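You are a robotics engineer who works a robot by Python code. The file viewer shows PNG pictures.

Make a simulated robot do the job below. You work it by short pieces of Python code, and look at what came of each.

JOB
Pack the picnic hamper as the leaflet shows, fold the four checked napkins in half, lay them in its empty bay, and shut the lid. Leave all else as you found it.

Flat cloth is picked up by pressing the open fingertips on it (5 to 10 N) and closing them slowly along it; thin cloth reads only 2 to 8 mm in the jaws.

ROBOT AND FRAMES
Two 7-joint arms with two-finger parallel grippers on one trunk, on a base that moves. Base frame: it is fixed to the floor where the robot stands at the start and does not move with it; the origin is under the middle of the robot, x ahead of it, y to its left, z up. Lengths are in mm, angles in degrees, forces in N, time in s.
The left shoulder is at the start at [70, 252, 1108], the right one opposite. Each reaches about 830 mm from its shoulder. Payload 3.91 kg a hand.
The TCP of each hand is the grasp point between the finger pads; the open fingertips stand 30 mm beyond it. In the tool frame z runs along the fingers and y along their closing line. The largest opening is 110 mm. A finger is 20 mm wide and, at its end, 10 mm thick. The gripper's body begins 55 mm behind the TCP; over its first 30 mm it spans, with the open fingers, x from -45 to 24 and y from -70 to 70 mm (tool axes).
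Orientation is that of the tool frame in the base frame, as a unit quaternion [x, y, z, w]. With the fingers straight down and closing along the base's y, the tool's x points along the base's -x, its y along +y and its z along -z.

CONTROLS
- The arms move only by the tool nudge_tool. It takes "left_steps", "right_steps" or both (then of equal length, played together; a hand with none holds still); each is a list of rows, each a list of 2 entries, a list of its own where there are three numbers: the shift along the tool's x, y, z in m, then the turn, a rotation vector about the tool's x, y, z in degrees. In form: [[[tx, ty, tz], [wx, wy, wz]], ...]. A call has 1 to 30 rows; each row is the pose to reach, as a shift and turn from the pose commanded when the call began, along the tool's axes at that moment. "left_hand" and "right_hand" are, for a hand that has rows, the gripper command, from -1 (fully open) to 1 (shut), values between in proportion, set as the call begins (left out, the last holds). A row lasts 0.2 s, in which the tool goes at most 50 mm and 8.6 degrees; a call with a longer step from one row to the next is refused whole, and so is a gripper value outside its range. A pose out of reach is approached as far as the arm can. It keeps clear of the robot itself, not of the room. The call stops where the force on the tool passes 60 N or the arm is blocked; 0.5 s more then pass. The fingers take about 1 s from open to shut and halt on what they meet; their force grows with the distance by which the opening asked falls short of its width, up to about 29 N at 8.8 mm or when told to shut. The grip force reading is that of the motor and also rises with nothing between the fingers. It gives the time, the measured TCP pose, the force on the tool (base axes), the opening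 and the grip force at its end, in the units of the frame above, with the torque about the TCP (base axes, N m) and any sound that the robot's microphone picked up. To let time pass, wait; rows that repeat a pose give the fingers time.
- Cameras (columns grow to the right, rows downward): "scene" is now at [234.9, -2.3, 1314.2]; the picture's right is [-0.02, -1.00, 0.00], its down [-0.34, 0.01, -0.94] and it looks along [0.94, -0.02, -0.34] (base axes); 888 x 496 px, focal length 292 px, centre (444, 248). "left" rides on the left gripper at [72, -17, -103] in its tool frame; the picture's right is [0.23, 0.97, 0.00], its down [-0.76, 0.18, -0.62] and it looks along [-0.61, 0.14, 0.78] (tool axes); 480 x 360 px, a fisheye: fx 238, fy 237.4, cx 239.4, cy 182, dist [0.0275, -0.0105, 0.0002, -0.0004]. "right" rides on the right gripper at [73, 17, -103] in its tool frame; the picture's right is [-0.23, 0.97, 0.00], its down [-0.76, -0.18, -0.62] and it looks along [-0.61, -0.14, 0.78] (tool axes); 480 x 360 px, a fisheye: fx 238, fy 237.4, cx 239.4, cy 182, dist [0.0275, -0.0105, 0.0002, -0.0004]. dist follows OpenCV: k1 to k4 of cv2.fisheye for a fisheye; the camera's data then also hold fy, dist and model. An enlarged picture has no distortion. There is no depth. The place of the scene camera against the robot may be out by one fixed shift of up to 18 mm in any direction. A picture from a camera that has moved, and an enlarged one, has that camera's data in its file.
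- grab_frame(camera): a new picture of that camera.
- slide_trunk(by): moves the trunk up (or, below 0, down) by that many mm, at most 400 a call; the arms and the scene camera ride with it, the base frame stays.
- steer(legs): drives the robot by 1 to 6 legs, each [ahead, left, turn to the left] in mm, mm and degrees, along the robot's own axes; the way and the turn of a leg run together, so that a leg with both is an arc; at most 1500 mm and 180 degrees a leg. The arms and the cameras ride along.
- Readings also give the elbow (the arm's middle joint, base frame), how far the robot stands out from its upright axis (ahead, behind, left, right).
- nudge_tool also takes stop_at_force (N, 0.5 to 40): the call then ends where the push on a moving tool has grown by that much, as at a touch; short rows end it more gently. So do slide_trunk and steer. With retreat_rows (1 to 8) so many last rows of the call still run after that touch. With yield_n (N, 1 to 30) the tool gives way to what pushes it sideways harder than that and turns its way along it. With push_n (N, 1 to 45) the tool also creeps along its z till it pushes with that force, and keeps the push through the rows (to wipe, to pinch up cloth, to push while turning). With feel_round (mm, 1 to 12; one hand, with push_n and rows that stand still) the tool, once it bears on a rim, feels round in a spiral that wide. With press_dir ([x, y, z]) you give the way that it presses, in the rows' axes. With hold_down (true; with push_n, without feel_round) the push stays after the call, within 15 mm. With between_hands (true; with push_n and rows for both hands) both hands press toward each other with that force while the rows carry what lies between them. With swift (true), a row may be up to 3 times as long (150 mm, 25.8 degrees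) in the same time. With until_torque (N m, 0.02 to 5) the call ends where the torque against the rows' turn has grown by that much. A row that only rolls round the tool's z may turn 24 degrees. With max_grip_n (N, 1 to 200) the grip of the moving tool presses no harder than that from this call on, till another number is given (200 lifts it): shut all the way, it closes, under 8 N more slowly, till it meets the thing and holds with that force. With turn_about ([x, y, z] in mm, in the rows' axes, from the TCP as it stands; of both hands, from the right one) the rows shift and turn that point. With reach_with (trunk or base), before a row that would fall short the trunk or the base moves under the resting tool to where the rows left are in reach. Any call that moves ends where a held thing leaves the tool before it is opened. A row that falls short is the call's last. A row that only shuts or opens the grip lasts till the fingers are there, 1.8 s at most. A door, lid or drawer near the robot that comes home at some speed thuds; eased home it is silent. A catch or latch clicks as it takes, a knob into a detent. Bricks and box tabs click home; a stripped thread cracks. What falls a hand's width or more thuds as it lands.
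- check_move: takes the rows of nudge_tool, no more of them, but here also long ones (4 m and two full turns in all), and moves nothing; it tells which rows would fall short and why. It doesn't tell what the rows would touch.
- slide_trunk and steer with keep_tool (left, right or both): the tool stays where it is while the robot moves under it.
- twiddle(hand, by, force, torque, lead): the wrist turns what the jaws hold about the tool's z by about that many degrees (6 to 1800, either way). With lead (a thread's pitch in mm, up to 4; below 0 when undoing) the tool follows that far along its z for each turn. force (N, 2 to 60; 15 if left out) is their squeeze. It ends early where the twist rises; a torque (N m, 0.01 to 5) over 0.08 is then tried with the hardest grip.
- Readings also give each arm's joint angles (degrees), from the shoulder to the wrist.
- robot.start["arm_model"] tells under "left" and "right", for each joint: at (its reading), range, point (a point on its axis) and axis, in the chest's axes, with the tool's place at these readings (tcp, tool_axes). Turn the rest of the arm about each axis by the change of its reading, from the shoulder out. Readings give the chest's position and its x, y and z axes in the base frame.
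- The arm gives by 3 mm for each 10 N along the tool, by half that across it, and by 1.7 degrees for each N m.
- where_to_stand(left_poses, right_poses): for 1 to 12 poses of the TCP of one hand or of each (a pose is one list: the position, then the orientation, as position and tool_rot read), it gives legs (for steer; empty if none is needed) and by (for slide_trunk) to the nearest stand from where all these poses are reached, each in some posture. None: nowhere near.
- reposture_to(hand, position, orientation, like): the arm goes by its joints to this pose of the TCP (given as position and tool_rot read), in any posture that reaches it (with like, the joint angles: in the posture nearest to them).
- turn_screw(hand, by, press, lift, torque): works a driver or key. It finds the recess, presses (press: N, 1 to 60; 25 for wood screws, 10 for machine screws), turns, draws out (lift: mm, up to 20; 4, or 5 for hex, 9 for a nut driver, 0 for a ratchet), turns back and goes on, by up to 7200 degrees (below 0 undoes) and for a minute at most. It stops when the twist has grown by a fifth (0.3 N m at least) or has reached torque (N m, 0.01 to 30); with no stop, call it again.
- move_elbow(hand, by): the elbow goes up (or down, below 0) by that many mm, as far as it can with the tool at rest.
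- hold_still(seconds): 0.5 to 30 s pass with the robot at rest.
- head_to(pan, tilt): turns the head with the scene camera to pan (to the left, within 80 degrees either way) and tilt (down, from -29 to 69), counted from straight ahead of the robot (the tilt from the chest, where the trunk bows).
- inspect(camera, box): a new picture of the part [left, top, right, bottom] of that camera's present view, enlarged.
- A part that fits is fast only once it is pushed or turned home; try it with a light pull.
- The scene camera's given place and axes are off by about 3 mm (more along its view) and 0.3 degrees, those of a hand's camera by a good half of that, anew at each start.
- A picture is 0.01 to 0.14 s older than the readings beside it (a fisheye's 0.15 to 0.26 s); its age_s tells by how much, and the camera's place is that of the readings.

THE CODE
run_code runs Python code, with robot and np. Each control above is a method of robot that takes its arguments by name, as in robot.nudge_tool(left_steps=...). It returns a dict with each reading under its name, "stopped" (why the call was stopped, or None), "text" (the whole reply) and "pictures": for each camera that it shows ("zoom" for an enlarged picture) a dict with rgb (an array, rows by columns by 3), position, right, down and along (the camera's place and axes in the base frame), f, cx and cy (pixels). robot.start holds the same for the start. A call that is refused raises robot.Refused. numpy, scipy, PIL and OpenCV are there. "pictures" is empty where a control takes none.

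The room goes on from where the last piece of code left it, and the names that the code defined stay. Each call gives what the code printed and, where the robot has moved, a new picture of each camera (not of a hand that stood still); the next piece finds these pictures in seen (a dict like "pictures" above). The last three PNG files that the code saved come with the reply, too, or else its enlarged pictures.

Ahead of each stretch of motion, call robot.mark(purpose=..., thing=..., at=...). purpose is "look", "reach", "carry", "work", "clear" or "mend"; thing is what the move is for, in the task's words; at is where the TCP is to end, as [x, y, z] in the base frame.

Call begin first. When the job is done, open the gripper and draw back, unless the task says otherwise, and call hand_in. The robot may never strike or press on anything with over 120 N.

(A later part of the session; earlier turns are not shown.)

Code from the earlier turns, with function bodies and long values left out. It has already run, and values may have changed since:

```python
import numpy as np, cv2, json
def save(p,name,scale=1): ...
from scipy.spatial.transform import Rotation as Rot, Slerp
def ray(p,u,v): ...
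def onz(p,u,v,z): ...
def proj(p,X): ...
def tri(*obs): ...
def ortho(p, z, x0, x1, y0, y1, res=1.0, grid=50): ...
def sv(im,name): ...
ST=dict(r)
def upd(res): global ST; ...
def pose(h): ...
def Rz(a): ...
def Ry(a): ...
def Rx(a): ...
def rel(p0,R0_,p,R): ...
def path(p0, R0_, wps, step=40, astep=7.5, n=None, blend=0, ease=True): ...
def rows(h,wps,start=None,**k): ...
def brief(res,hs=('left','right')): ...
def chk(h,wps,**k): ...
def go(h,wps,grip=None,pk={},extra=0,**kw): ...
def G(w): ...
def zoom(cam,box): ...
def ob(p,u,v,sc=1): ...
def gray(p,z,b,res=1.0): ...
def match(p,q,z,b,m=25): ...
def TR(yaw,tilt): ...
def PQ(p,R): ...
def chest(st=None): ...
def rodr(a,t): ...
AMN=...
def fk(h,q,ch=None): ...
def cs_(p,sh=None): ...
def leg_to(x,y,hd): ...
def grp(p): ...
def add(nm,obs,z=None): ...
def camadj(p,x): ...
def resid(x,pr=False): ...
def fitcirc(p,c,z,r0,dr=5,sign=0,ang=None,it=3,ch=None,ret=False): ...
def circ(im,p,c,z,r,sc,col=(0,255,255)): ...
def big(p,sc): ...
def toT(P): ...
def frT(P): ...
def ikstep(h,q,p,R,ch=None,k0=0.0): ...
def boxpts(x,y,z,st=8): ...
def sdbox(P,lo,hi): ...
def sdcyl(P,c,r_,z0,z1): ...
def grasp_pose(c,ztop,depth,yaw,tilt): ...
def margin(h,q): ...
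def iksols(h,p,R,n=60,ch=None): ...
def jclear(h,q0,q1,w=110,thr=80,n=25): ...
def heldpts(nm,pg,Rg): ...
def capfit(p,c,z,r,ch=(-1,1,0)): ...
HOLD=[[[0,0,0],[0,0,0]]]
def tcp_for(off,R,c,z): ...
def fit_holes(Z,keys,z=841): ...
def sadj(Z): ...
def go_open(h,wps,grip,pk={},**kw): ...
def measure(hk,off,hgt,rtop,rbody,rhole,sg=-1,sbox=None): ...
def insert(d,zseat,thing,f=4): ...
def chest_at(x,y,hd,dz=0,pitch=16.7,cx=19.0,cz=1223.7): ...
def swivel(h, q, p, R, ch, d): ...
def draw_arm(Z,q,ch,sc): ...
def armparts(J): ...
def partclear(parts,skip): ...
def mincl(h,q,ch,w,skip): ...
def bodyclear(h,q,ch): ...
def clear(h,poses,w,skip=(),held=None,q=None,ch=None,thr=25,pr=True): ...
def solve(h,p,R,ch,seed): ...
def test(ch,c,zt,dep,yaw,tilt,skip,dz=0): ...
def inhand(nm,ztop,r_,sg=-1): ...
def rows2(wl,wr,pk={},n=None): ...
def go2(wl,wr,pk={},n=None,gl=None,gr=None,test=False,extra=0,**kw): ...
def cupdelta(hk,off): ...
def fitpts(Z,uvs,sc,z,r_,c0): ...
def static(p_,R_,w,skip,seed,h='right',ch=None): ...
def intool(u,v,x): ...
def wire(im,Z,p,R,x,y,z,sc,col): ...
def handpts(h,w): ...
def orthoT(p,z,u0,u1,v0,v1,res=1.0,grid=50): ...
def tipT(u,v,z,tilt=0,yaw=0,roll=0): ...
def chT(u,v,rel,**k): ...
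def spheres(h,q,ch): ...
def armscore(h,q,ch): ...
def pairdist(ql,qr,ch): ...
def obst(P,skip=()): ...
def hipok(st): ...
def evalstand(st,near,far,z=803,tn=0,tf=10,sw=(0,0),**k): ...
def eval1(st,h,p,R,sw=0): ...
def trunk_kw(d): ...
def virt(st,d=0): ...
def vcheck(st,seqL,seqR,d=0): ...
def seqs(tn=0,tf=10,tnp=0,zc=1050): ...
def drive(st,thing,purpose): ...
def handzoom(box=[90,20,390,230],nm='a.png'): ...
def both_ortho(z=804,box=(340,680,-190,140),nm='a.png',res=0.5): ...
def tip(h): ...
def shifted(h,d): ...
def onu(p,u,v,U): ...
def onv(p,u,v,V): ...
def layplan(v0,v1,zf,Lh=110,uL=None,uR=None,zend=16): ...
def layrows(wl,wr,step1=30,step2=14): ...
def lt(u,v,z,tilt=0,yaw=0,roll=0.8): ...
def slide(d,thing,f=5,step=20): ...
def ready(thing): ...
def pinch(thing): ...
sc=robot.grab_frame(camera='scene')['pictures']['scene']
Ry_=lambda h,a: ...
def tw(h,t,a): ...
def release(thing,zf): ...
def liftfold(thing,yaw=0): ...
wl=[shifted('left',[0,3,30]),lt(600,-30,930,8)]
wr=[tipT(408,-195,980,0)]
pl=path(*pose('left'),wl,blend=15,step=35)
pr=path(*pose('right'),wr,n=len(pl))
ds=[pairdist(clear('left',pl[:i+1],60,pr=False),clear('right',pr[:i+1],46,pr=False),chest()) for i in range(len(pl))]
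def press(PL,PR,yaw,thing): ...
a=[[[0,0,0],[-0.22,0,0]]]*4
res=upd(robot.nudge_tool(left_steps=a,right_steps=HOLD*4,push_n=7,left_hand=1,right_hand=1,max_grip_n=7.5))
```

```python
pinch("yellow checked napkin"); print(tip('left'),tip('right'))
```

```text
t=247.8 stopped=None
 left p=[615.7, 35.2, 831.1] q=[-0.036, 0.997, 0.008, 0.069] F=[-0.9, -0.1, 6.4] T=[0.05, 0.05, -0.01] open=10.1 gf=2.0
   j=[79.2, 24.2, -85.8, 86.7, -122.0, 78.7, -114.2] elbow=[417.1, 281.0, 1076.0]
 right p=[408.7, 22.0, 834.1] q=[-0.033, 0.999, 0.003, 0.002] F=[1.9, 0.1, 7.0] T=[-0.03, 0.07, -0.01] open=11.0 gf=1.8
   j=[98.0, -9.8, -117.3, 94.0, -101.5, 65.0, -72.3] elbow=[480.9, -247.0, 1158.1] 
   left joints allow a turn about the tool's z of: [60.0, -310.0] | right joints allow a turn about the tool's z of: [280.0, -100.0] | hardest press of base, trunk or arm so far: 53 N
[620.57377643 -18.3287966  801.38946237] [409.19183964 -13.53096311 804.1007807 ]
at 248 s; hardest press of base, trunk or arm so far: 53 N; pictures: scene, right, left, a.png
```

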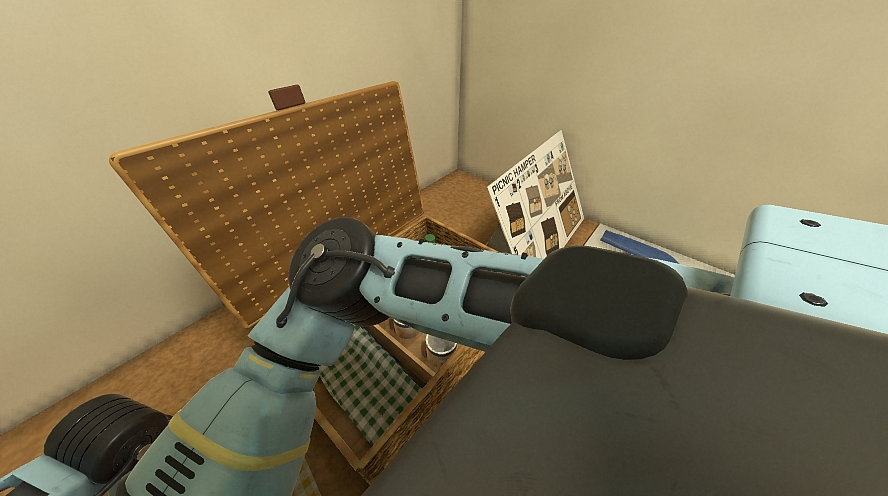

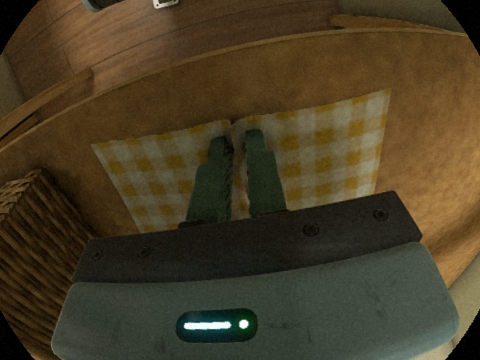

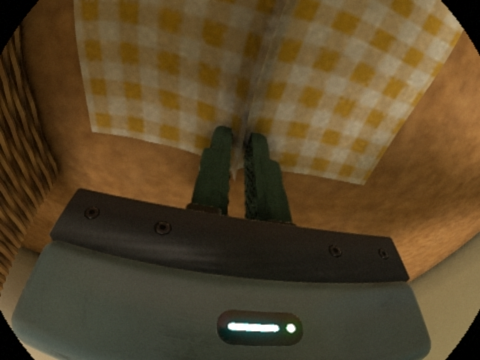

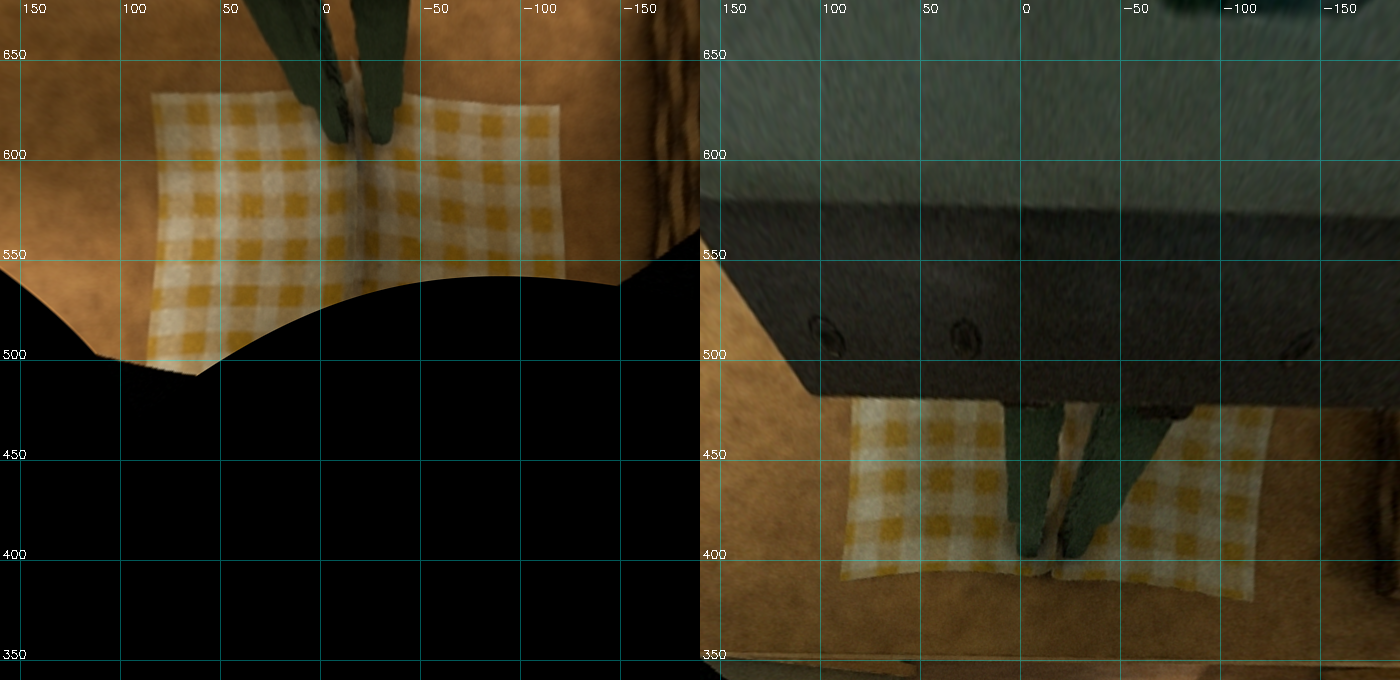

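```python
res=upd(robot.nudge_tool(left_steps=HOLD*6,right_steps=HOLD*6,push_n=7)); brief(res)
both_ortho(804,(340,680,-190,160),'a.png',0.5); print(tip('left'),tip('right'))
```

```text
t=249.3 stopped=None
 left p=[615.9, 35.2, 831.1] q=[-0.036, 0.997, 0.008, 0.07] F=[-1.6, 0.3, 6.9] T=[0.08, 0.03, 0.0] open=2.3 gf=9.3
   j=[79.2, 24.2, -85.9, 86.7, -122.2, 78.7, -114.0] elbow=[417.6, 281.0, 1076.0]
 right p=[408.5, 21.7, 834.1] q=[-0.033, 0.999, 0.0, 0.0] F=[0.4, -1.0, 6.8] T=[-0.02, 0.06, -0.01] open=2.3 gf=7.6
   j=[98.0, -9.9, -117.2, 93.8, -101.0, 65.2, -72.7] elbow=[481.0, -246.0, 1158.1] 
   left joints allow a turn about the tool's z of: [60.0, -310.0] | right joints allow a turn about the tool's z of: [280.0, -100.0] | hardest press of base, trunk or arm so far: 53 N
[620.83220338 -18.34932589 801.3977599 ] [408.83681379 -13.98569596 804.1       ]
at 249 s; hardest press of base, trunk or arm so far: 53 N; pictures: scene, right, left, a.png
```

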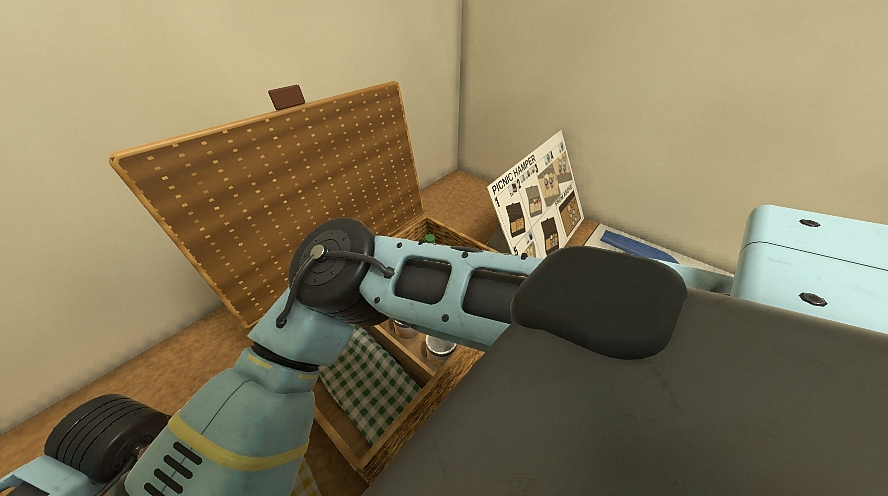

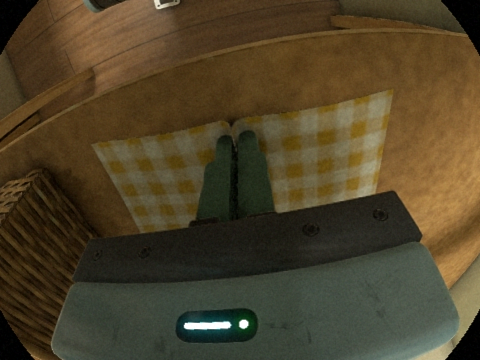

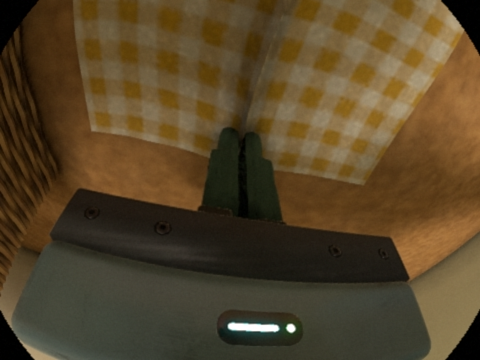

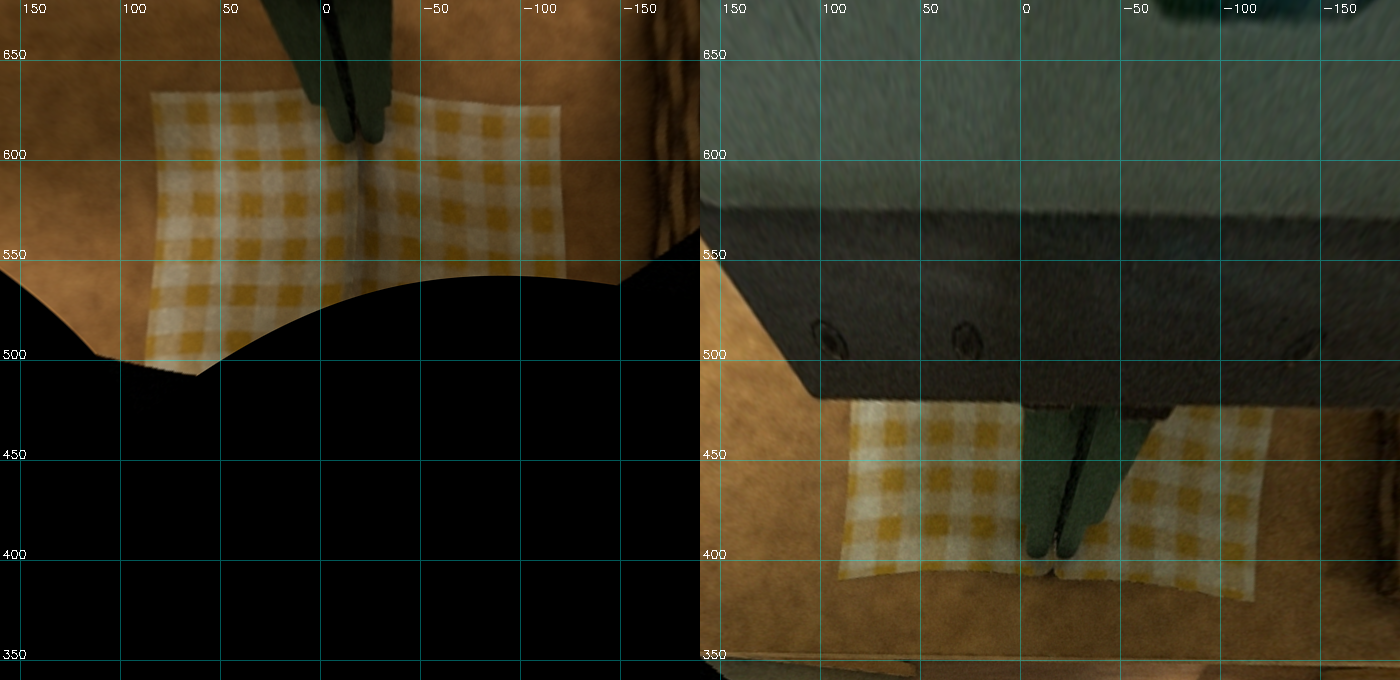

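```python
liftfold("yellow checked napkin",1)
```

```text
8 rows; ik err 0.2 margin 13 (6, 7) q [101, 22, -73, 91, -103, 102, -113] elbow [454.0, 272.0, 1199.0] {'fing/table': (20, 0)}
8 rows; ik err 0.2 margin 14 (2, 0) q [121, 0, -92, 104, -76, 84, -79] elbow [488.0, -298.0, 1302.0] {'fing/table': (24, 0)}
46.70314874116548
10 every row is in reach
t=251.9 stopped=None
 left p=[637.0, 22.4, 1084.7] q=[-0.042, 0.997, 0.009, 0.068] F=[0.0, -0.1, 0.0] T=[0.01, 0.01, -0.01] open=2.2 gf=17.6
   j=[102.2, 22.6, -74.9, 90.8, -101.5, 101.2, -112.6] elbow=[454.0, 274.8, 1203.1]
 right p=[430.8, 3.4, 1085.4] q=[-0.04, 0.999, 0.003, 0.002] F=[0.2, 0.2, -0.8] T=[-0.03, 0.02, -0.01] open=2.2 gf=17.7
   j=[120.9, 0.1, -92.6, 104.5, -76.9, 83.7, -78.2] elbow=[488.9, -299.9, 1301.1] 
   left joints allow a turn about the tool's z of: [60.0, -290.0] | right joints allow a turn about the tool's z of: [270.0, -90.0] | hardest press of base, trunk or arm so far: 53 N
[ 640.61790166  -32.84912898 1054.98216513] [ 429.58539693  -33.98546802 1055.4007803 ]
at 252 s; hardest press of base, trunk or arm so far: 53 N; pictures: scene, right, left
```

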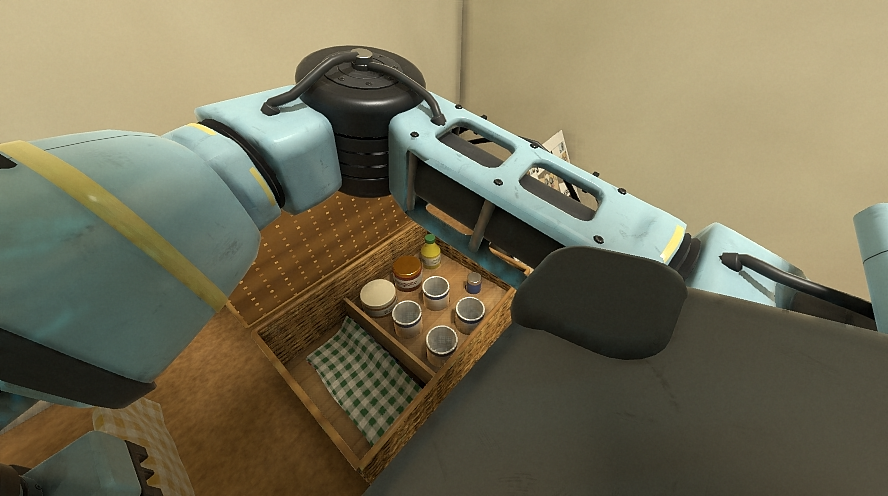

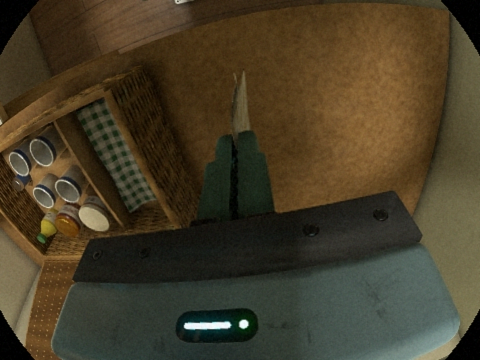

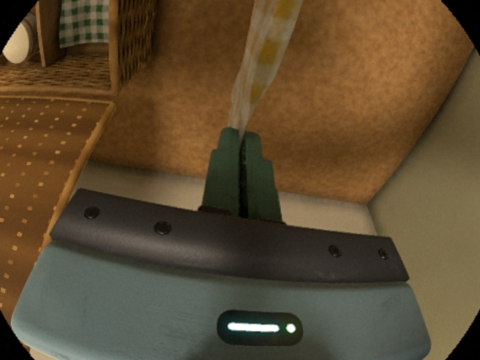

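```python
z1=robot.inspect(camera='scene',box=[290,300,440,460])['pictures']['zoom']
z2=robot.inspect(camera='right',box=[60,80,180,230])['pictures']['zoom']
z3=robot.inspect(camera='left',box=[30,0,150,90])['pictures']['zoom']
for n,z in zip('abc',(z1,z2,z3)): sv(z['rgb'],n+'.png'); print(z['rgb'].shape)
```

```text
(496, 888, 3)
(480, 480, 3)
(480, 480, 3)
at 252 s; hardest press of base, trunk or arm so far: 53 N; pictures: a.png, b.png, c.png
```

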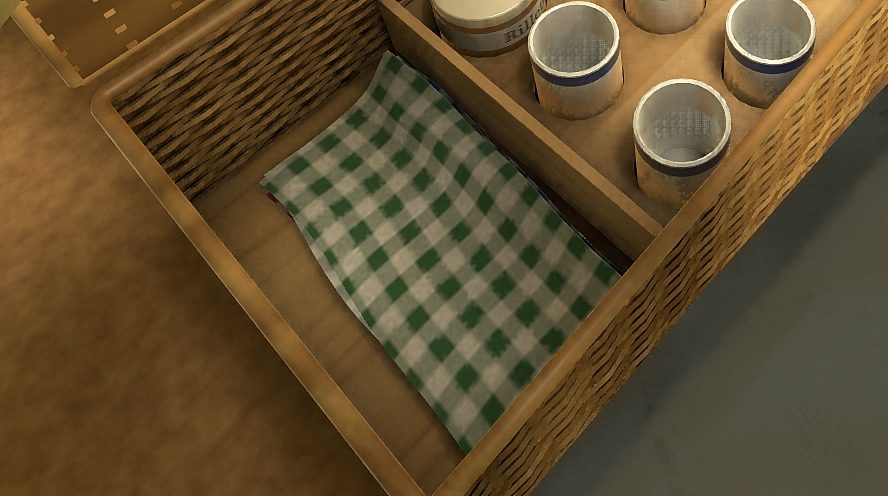

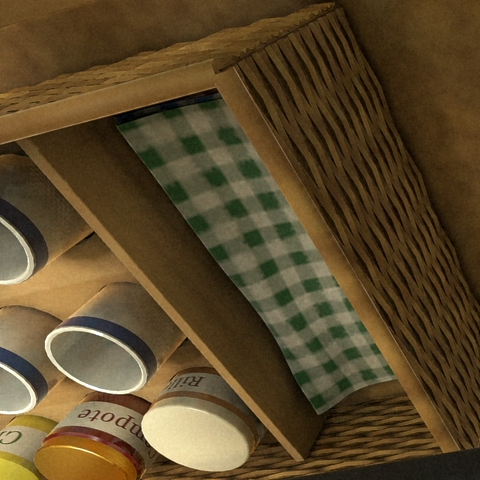

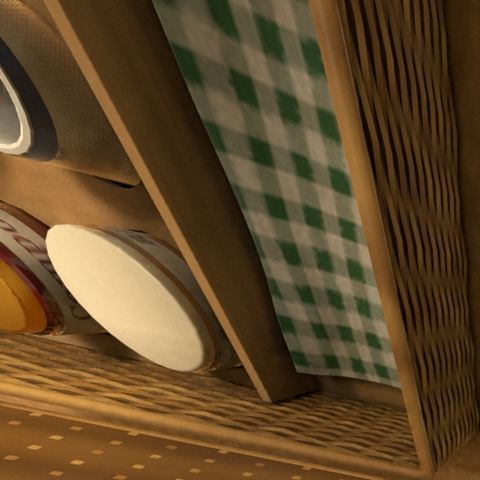

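```python
X,e=tri((z2,318,415),(z3,297,372)); print('far crease corner R+L',toT(X),e)
X,e=tri((z1,388,51),(z3,297,372)); print('far crease corner S+L',toT(X),e)
X,e=tri((z1,388,51),(z2,318,415),(z3,297,372)); print('all',toT(X),e)
X,e=tri((z2,303,461),(z3,270,402)); print('divider top far corner',toT(X),e)
```

```text
far crease corner R+L [ 665.57958069 -344.8212316   827.8       ] [5.0, 5.0]
far crease corner S+L [ 667.00536741 -343.44024202  820.6       ] [0.9, 0.9]
all [ 663.10774436 -342.09542435  829.4       ] [3.1, 5.9, 4.6]
divider top far corner [ 689.99149891 -361.8135313   855.6       ] [5.3, 5.3]
at 252 s; hardest press of base, trunk or arm so far: 53 N; pictures: none, as the robot has not moved
```

```python
res=drive((110,-280,-2),"yellow checked napkin","carry"); print(tip('left'),tip('right'))
wl,wr=layplan(-206,-305,820,uL=640,uR=429.3)
a,b=layrows(wl,wr); c=robot.check_move(left_steps=a,right_steps=b); print(len(a),c['text'])
ql=clear('left',path(*pose('left'),wl),3,thr=20); qr=clear('right',path(*pose('right'),wr),3,thr=20); print(pairdist(ql,qr,chest()))
both_ortho(818,(360,720,-400,-140),'a.png',0.45)
```

```text
t=254.8 stopped=None
 left p=[650.7, -152.1, 1084.2] q=[-0.04, 0.997, 0.009, 0.068] F=[-0.1, -0.6, -0.1] T=[0.07, 0.0, -0.01] open=2.2 gf=17.1
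   j=[102.2, 22.6, -74.9, 90.8, -101.6, 101.2, -112.6] elbow=[468.9, 101.0, 1203.1]
 right p=[444.5, -170.7, 1085.0] q=[-0.039, 0.999, 0.004, 0.002] F=[0.6, -0.2, -0.5] T=[0.02, 0.08, -0.02] open=2.2 gf=17.5
   j=[120.9, 0.0, -92.6, 104.5, -76.9, 83.7, -78.2] elbow=[502.1, -473.8, 1300.0] 
   hardest press of base, trunk or arm so far: 53 N
stand [ 110.7 -282.3    0. ] -2.3 [560.0, 280.0, 420.0, 310.0]
[ 639.05812699 -207.88729988 1054.48221139] [ 428.06252201 -208.55717807 1055.00120055]
16 every row is in reach
8 rows; ik err 0.2 margin 16 (6, 0) q [85, 6, -87, 70, -118, 81, -112] elbow [467.0, 2.0, 1098.0] {'body/hB': (3, 7), 'body/lid': (11, 6), 'fing/hL': (14, 2), 'wrist/hB': (16, 7)}
8 rows; ik err 0.1 margin 21 (2, 2) q [104, 11, -117, 113, -105, 65, -76] elbow [513.0, -541.0, 1188.0] {'wrist/hF': (3, 7), 'cam/hF': (12, 7), 'body/hF': (13, 6), 'fing/hL': (15, 2)}
46.70275784318895
at 255 s; hardest press of base, trunk or arm so far: 53 N; pictures: scene, right, left, a.png
```

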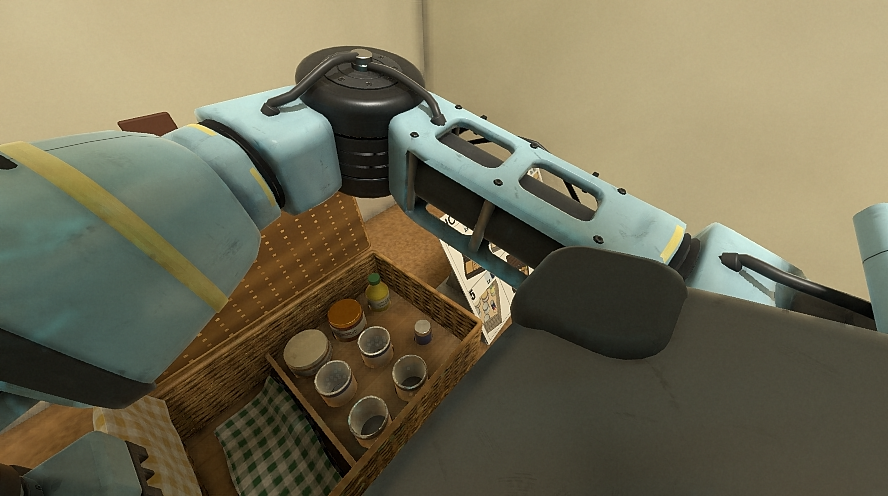

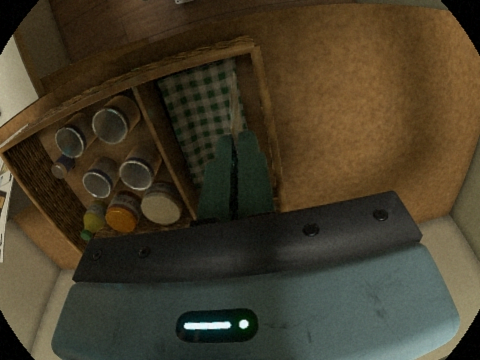

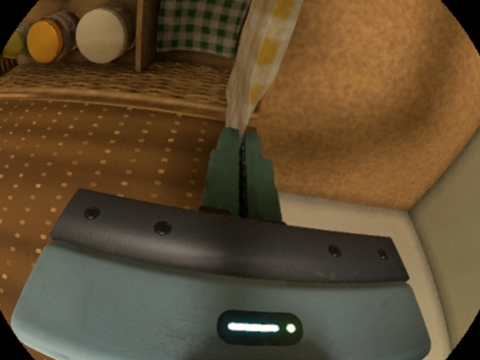

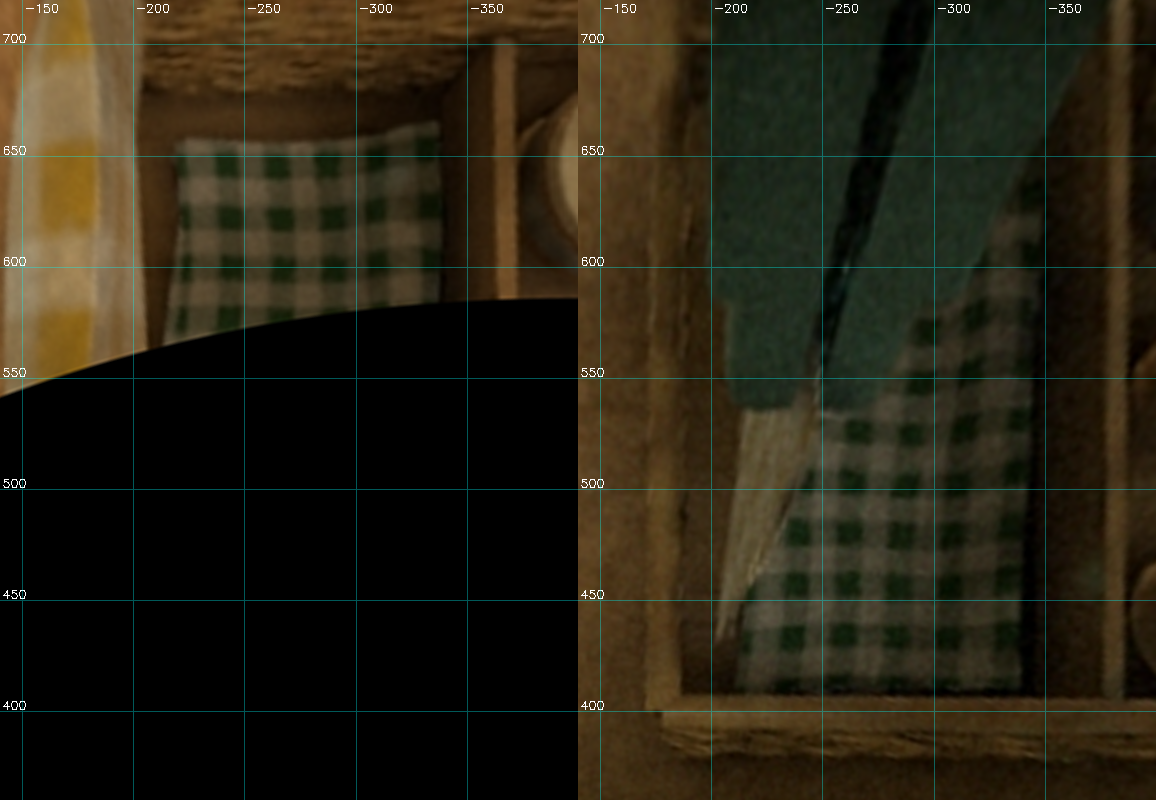

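```python
wl,wr=layplan(-206,-304,818,uL=640,uR=429.3,zend=18)
a,b=layrows(wl,wr)
robot.mark(purpose="carry",thing="yellow checked napkin, into the empty bay",at=[float(x) for x in wr[-1][0]])
res=upd(robot.nudge_tool(left_steps=a,right_steps=b)); brief(res); print(tip('left'),tip('right'))
both_ortho(820,(360,720,-400,-140),'a.png',0.45)
```

```text
t=259.1 stopped=None
 left p=[660.0, -248.4, 865.8] q=[-0.039, 0.997, 0.01, 0.068] F=[-0.1, -0.7, 0.3] T=[0.09, 0.01, -0.01] open=2.2 gf=17.2
   j=[85.5, 5.7, -87.4, 70.1, -117.5, 81.1, -112.2] elbow=[467.8, 2.9, 1100.0]
 right p=[453.8, -266.2, 866.1] q=[-0.037, 0.999, 0.002, 0.003] F=[0.5, 0.0, -0.2] T=[-0.02, 0.07, -0.01] open=2.2 gf=17.7
   j=[103.4, 10.9, -116.8, 112.8, -104.9, 66.1, -75.6] elbow=[513.1, -539.9, 1186.9] 
   left joints allow a turn about the tool's z of: [60.0, -310.0] | right joints allow a turn about the tool's z of: [280.0, -100.0] | hardest press of base, trunk or arm so far: 53 N
[ 639.93294916 -304.57570632  836.08336802] [ 429.05815126 -304.6274632   836.10078048]
at 259 s; hardest press of base, trunk or arm so far: 53 N; pictures: scene, right, left, a.png
```

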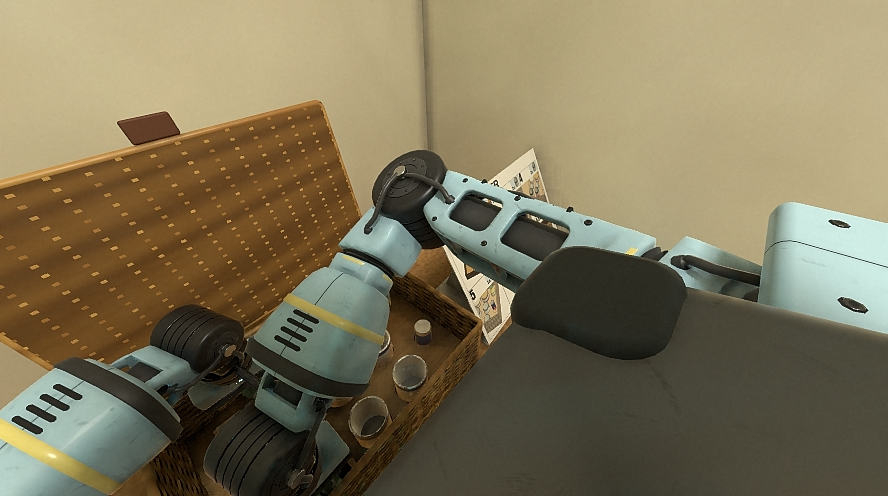

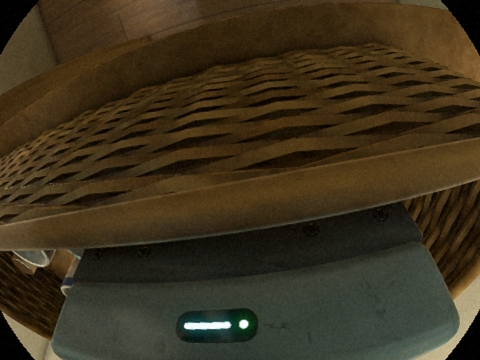

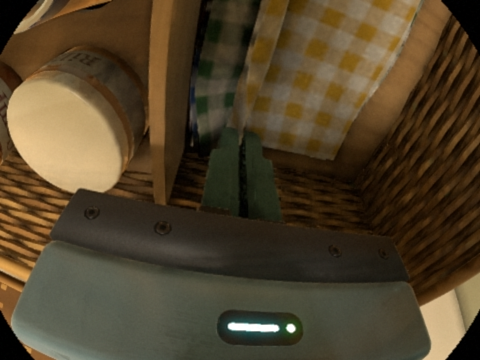

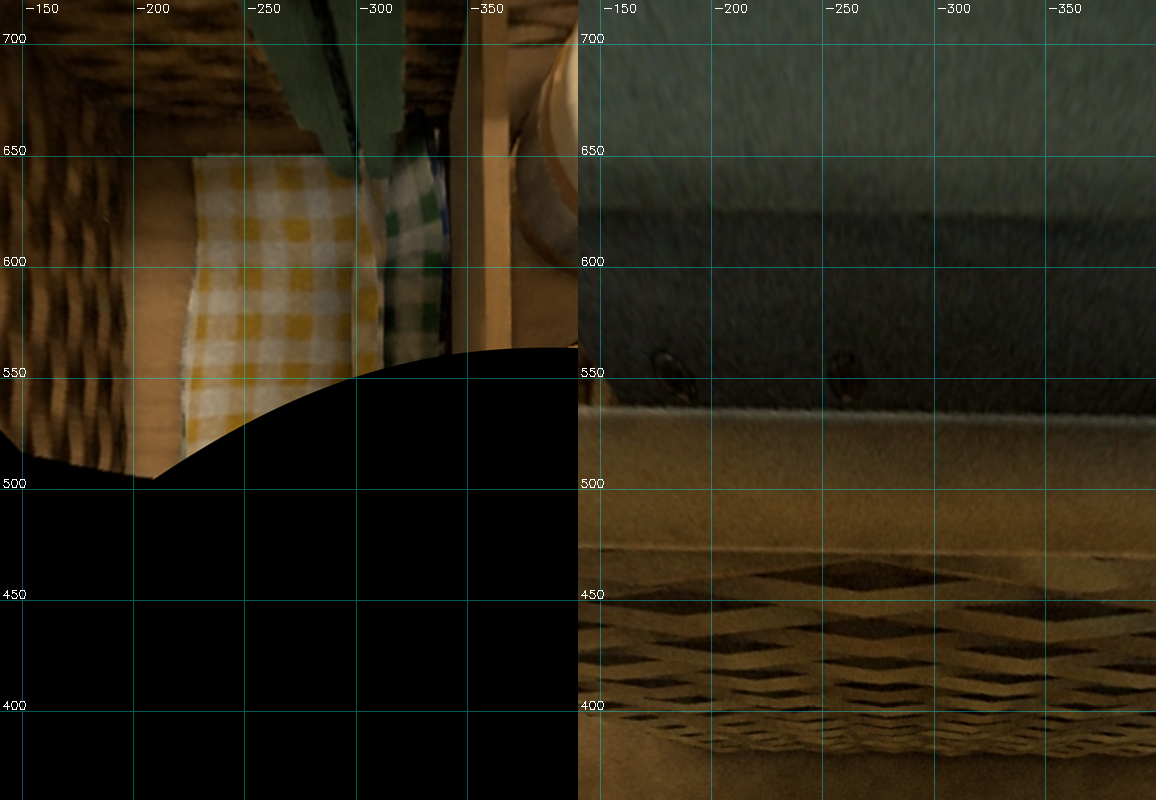

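```python
release("yellow checked napkin",821)
```

```text
t=261.8 stopped=None
 left p=[651.3, -226.3, 1015.9] q=[-0.04, 0.997, 0.009, 0.068] F=[-0.2, -0.7, 0.0] T=[0.09, -0.02, 0.01] open=18.2 gf=0.1
   j=[96.6, 11.9, -78.9, 84.0, -108.4, 96.0, -108.8] elbow=[482.0, 40.0, 1167.9]
 right p=[454.3, -244.2, 1016.0] q=[-0.038, 0.999, 0.004, 0.002] F=[0.3, -0.1, -0.4] T=[0.02, 0.03, -0.01] open=18.2 gf=0.0
   j=[117.5, 11.5, -102.2, 116.9, -85.2, 76.0, -77.8] elbow=[508.9, -540.9, 1276.1] 
   left joints allow a turn about the tool's z of: [60.0, -290.0] | right joints allow a turn about the tool's z of: [270.0, -90.0] | hardest press of base, trunk or arm so far: 53 N
[ 633.18888769 -281.85723993  986.18221139] [ 431.41952184 -282.63173717  986.00120064]
at 262 s; hardest press of base, trunk or arm so far: 53 N; pictures: scene, right, left, a.png
```

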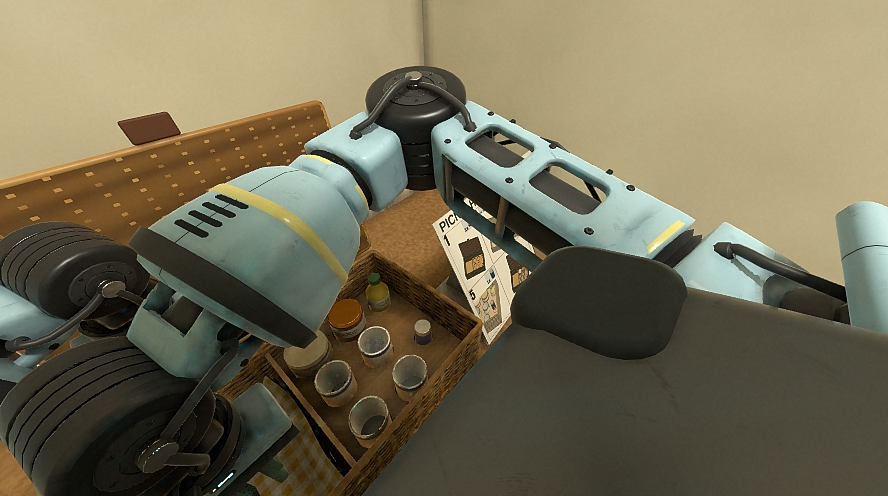

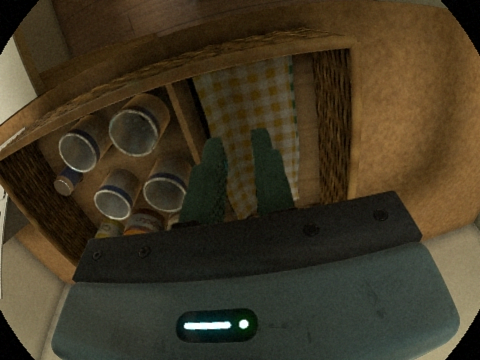

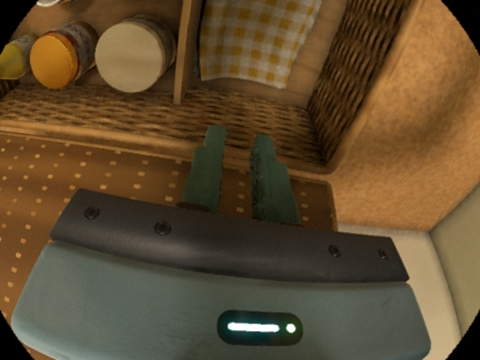

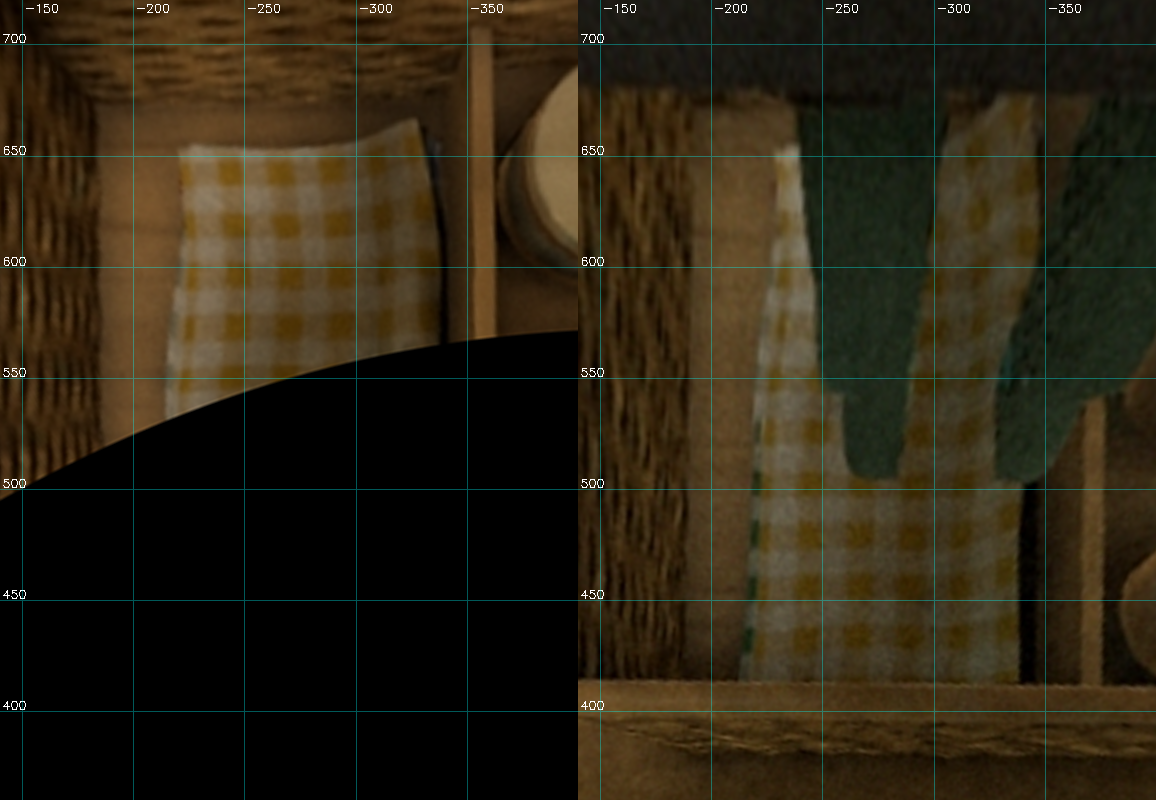

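```python
z1=zoom('left',[185,0,335,110]); z2=zoom('right',[180,40,320,230]); z3=zoom('scene',[95,90,205,170])
for n,z in zip('abc',(z1,z2,z3)): sv(z['rgb'],n+'.png')
```

```text
at 262 s; hardest press of base, trunk or arm so far: 53 N; pictures: a.png, b.png, c.png
```

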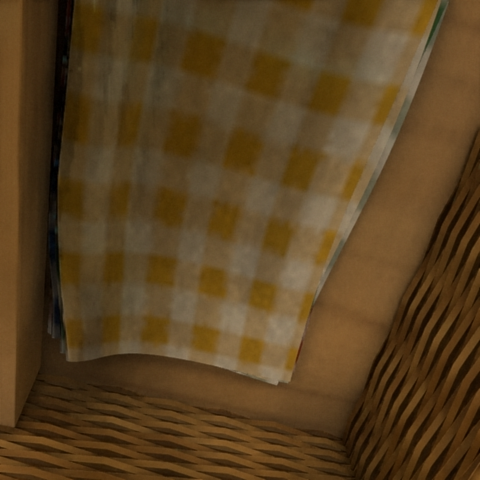

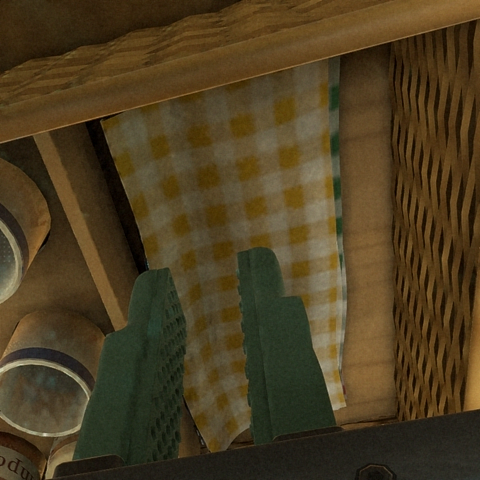

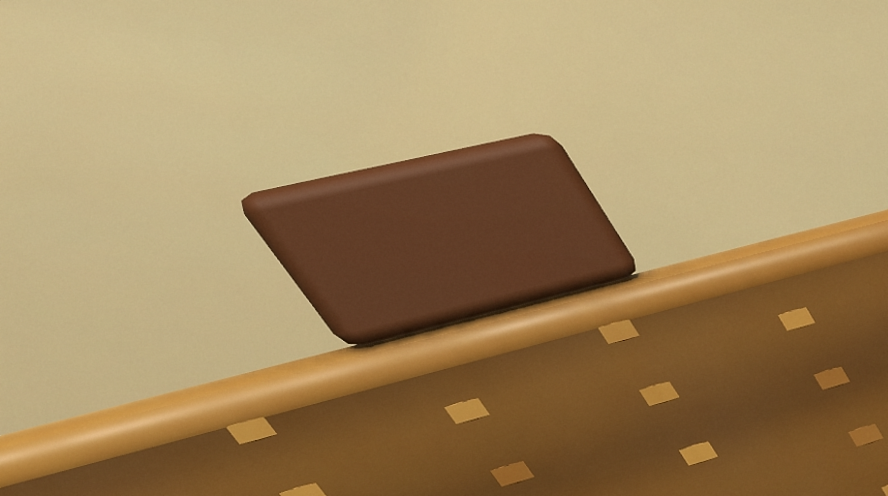

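```python
for h in('left','right'):
    J=fk(h,np.array(ST[h+'_joint angles']),chest())[2]; print(h,[toT(j).round().tolist() for j in J]); print(AMN[h]['rg'].tolist())
print(chest())
scB=robot.grab_frame(camera='scene')['pictures']['scene']
zB=z3; zB2=zoom('scene',[290,85,350,135])
sv(zB2['rgb'],'a.png')
zL=zoom('left',[280,130,380,250]); sv(zL['rgb'],'b.png')
import cv2
sv(cv2.resize(sc['rgb'][70:190,100:420],None,fx=4,fy=4,interpolation=cv2.INTER_CUBIC),'c.png')
```

```text
left [[152.0, -99.0, 1219.0], [154.0, -29.0, 1219.0], [251.0, -12.0, 1202.0], [483.0, -2.0, 1167.0], [541.0, -87.0, 1175.0], [603.0, -284.0, 1204.0], [610.0, -284.0, 1149.0]]
[[-66.0, 170.0], [-23.0, 147.0], [-147.0, 147.0], [2.0, 144.0], [-164.0, 164.0], [-115.0, 115.0], [-172.0, 172.0]]
right [[138.0, -463.0, 1219.0], [135.0, -533.0, 1219.0], [230.0, -556.0, 1238.0], [460.0, -583.0, 1276.0], [471.0, -483.0, 1255.0], [431.0, -284.0, 1206.0], [431.0, -284.0, 1151.0]]
[[-66.0, 170.0], [-23.0, 147.0], [-147.0, 147.0], [2.0, 144.0], [-164.0, 164.0], [-115.0, 115.0], [-172.0, 172.0]]
(array([ 149.5, -268.3, 1224.7]), array([[ 0.9575, -0.0486,  0.2843],
       [ 0.0466,  0.9988,  0.0139],
       [-0.2846,  0.    ,  0.9586]]))
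at 262 s; hardest press of base, trunk or arm so far: 53 N; pictures: a.png, b.png, c.png
```

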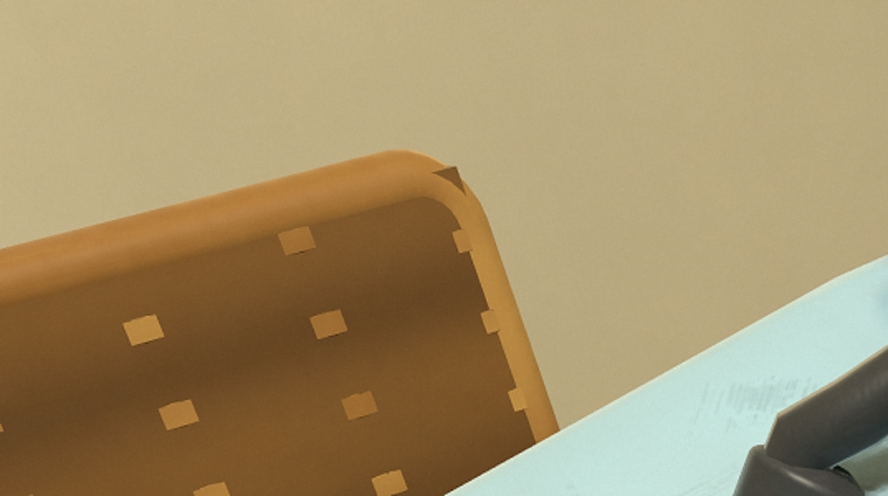

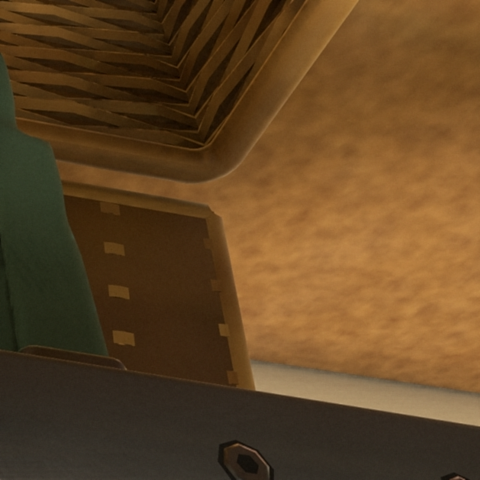

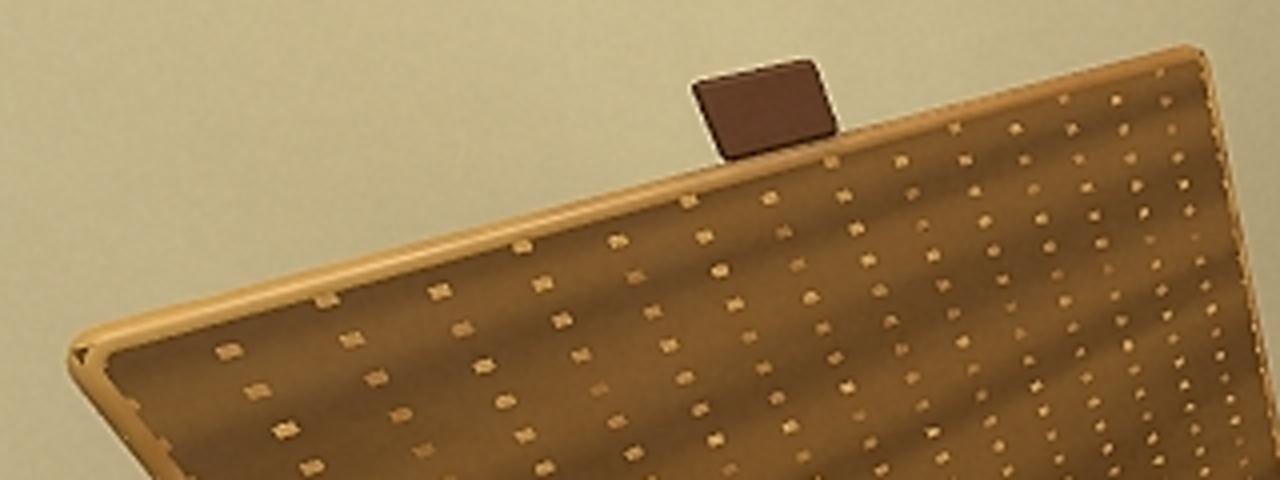

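```python
def cA(x,y): return (100+(x+0.5)/4-0.5,70+(y+0.5)/4-0.5)
sA=sadj(sc); b1=sadj(zB); b2=sadj(zB2)
for nm,a,b,Z in [('tab TL',(694,84),(243,200),b1),('tab TR',(815,60),(553,137),b1),('tab BL',(724,160),(347,344),b1),('tab BR',(837,133),(635,270),b1),('lid TR',(1201,50),(456,167),b2)]:
    X,e=tri((sA,*cA(*a)),(Z,*b)); print(nm,toT(X).round(1),e)
for v in (-174,-177,-180):
    print('lid TL on v',v,toT(onv(sA,*cA(78,350),v)).round(1) if True else '', 'BL left cam',toT(onv(zL,218,215,v)).round(1),'rim',toT(onv(zL,222,165,v)).round(1))
```

```text
tab TL [ 755.6 -381.6 1275. ] [0.7, 0.7]
tab TR [ 753.7 -429.8 1275. ] [0.6, 0.6]
tab BL [ 752.2 -381.4 1248.8] [0.8, 0.8]
tab BR [ 753.6 -430.1 1248.3] [0.4, 0.4]
lid TR [ 754.6 -636.  1243.3] [0.9, 0.9]
lid TL on v -174 [-809.8 -103.8 1704. ] BL left cam [ 671.2 -233.4  947.9] rim [ 662.8 -232.7  936. ]
lid TL on v -177 [-153.  -164.3 1507.7] BL left cam [ 667.4 -236.1  951.8] rim [ 659.3 -235.4  940.1]
lid TL on v -180 [ 503.8 -224.8 1311.4] BL left cam [ 663.7 -238.8  955.6] rim [ 655.8 -238.1  944.2]
at 262 s; hardest press of base, trunk or arm so far: 53 N; pictures: none, as the robot has not moved
```

```python
for v in (-174,-177,-180):
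    print(v,'BL left cam',np.round(onv(zL,218,215,v),1),'rim',np.round(onv(zL,222,165,v),1),'BL sceneA',np.round(onv(sA,250,327,v),1))
X,e=tri((zL,216,213),(sA,250,327)); print(toT(X),e)
HU,HZ=690.,949.
def lidpose(h,th,al,cam,v=-406,rad=321,off=0,beta=0):
    t=np.radians(th); r=np.array([-np.cos(t),0,np.sin(t)]); n=np.array([np.sin(t),0,np.cos(t)]); s=1 if h=='right' else -1
    a=np.radians(al); z=-np.sin(a)*r+s*np.cos(a)*np.array([0,1.,0])
    x=cam*(np.cos(a)*r+s*np.sin(a)*np.array([0,1.,0])); y=np.cross(z,x)
    R=Rot.from_matrix(np.stack([frT(x),frT(y),frT(z)],1))
    R=Rot.from_rotvec(frT([0,1.,0])*np.radians(beta))*R
    tp=np.array([HU,v,HZ])+rad*r+off*n
    return frT(tp)-R.apply([0,0,30]),R
rng=np.random.default_rng(0)
def trial(h,al0,al1,cam,ch,N=10):
    best=[]
    ps=[lidpose(h,th,al0+(al1-al0)*(103-th)/103,cam) for th in np.linspace(103,0,18)]
    rg=AMN[h]['rg']
    for k in range(N):
        q=rg[:,0]+(rg[:,1]-rg[:,0])*(0.15+0.7*rng.random(7)) if k else np.array(ST[h+'_joint angles'],float)
        for _ in range(4): q,e=ikstep(h,q,*ps[0],ch)
        if e>0.5: continue
        q0=q.copy();em=0;mm=99
        for p,R in ps[1:]:
            q,e=ikstep(h,q,p,R,ch); em=max(em,e); mm=min(mm,np.minimum(q-rg[:,0],rg[:,1]-q).min())
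            if em>2: break
        if em<2: best.append((round(mm),q0.round().astype(int).tolist(),q.round().astype(int).tolist(),toT(fk(h,q,ch)[2][3]).round().tolist()))
    return sorted(best,reverse=True)[:2]
import time;t0=time.time()
for h in('left','right'):
  for cam in(1,-1):
    for al in (30,45):
        print(h,cam,al,trial(h,al,al,cam,chest()))
print(time.time()-t0)
```

```text
-174 BL left cam [ 688.9 -174.   947.9] rim [ 680.6 -174.   936. ] BL sceneA [ 2886.9  -174.  -1239.6]
-177 BL left cam [ 685.5 -177.   951.8] rim [ 677.3 -177.   940.1] BL sceneA [1223.6 -177.   419.8]
-180 BL left cam [ 682.  -180.   955.6] rim [ 674.  -180.   944.2] BL sceneA [-439.7 -180.  2079.3]
[ 685.78300464 -178.14783342  953.6       ] [2.0, 2.0]
left 1 30 []
left 1 45 []
left -1 30 []
left -1 45 []
right 1 30 []
right 1 45 []
right -1 30 []
right -1 45 []
1.8554184436798096
at 262 s; hardest press of base, trunk or arm so far: 53 N; pictures: none, as the robot has not moved
```

```python
def trial(h,al0,al1,cam,ch,N=8,seeds=()):
    best=[]
    ps=[lidpose(h,th,al0+(al1-al0)*(103-th)/103,cam) for th in np.linspace(103,0,15)]
    rg=AMN[h]['rg']
    for k in range(N):
        q=rg[:,0]+(rg[:,1]-rg[:,0])*(0.15+0.7*rng.random(7)) if k else np.array(ST[h+'_joint angles'],float)
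        for _ in range(3):
            q,e=ikstep(h,q,*ps[0],ch)
            if e<0.5: break
        if e>0.5: continue
        q0=q.copy();em=0;mm=np.minimum(q-rg[:,0],rg[:,1]-q).min()
        for p,R in ps[1:]:
            q,e=ikstep(h,q,p,R,ch); em=max(em,e); mm=min(mm,np.minimum(q-rg[:,0],rg[:,1]-q).min())
            if em>2: break
        if em<2: best.append((round(mm),q0.round().astype(int).tolist(),q.round().astype(int).tolist(),toT(fk(h,q0,ch)[2][3]).round().tolist(),toT(fk(h,q,ch)[2][3]).round().tolist()))
    return sorted(best,reverse=True)[:2]
t0=time.time()
for st in [(110,-280,15),(110,-280,25),(140,-200,20),(180,-200,10)]:
  for cam in(1,-1):
    for al in (32,42):
        print(st,cam,al,trial('right',al,al,cam,chT(*st)))
print(time.time()-t0)
```

```text
(110, -280, 15) 1 32 []
(110, -280, 15) 1 42 []
(110, -280, 15) -1 32 []
(110, -280, 15) -1 42 []
(110, -280, 25) 1 32 []
(110, -280, 25) 1 42 []
(110, -280, 25) -1 32 []
(110, -280, 25) -1 42 []
(140, -200, 20) 1 32 []
(140, -200, 20) 1 42 []
(140, -200, 20) -1 32 []
(140, -200, 20) -1 42 []
(180, -200, 10) 1 32 []
(180, -200, 10) 1 42 []
(180, -200, 10) -1 32 []
(180, -200, 10) -1 42 []
1.8713188171386719
at 262 s; hardest press of base, trunk or arm so far: 53 N; pictures: none, as the robot has not moved
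```

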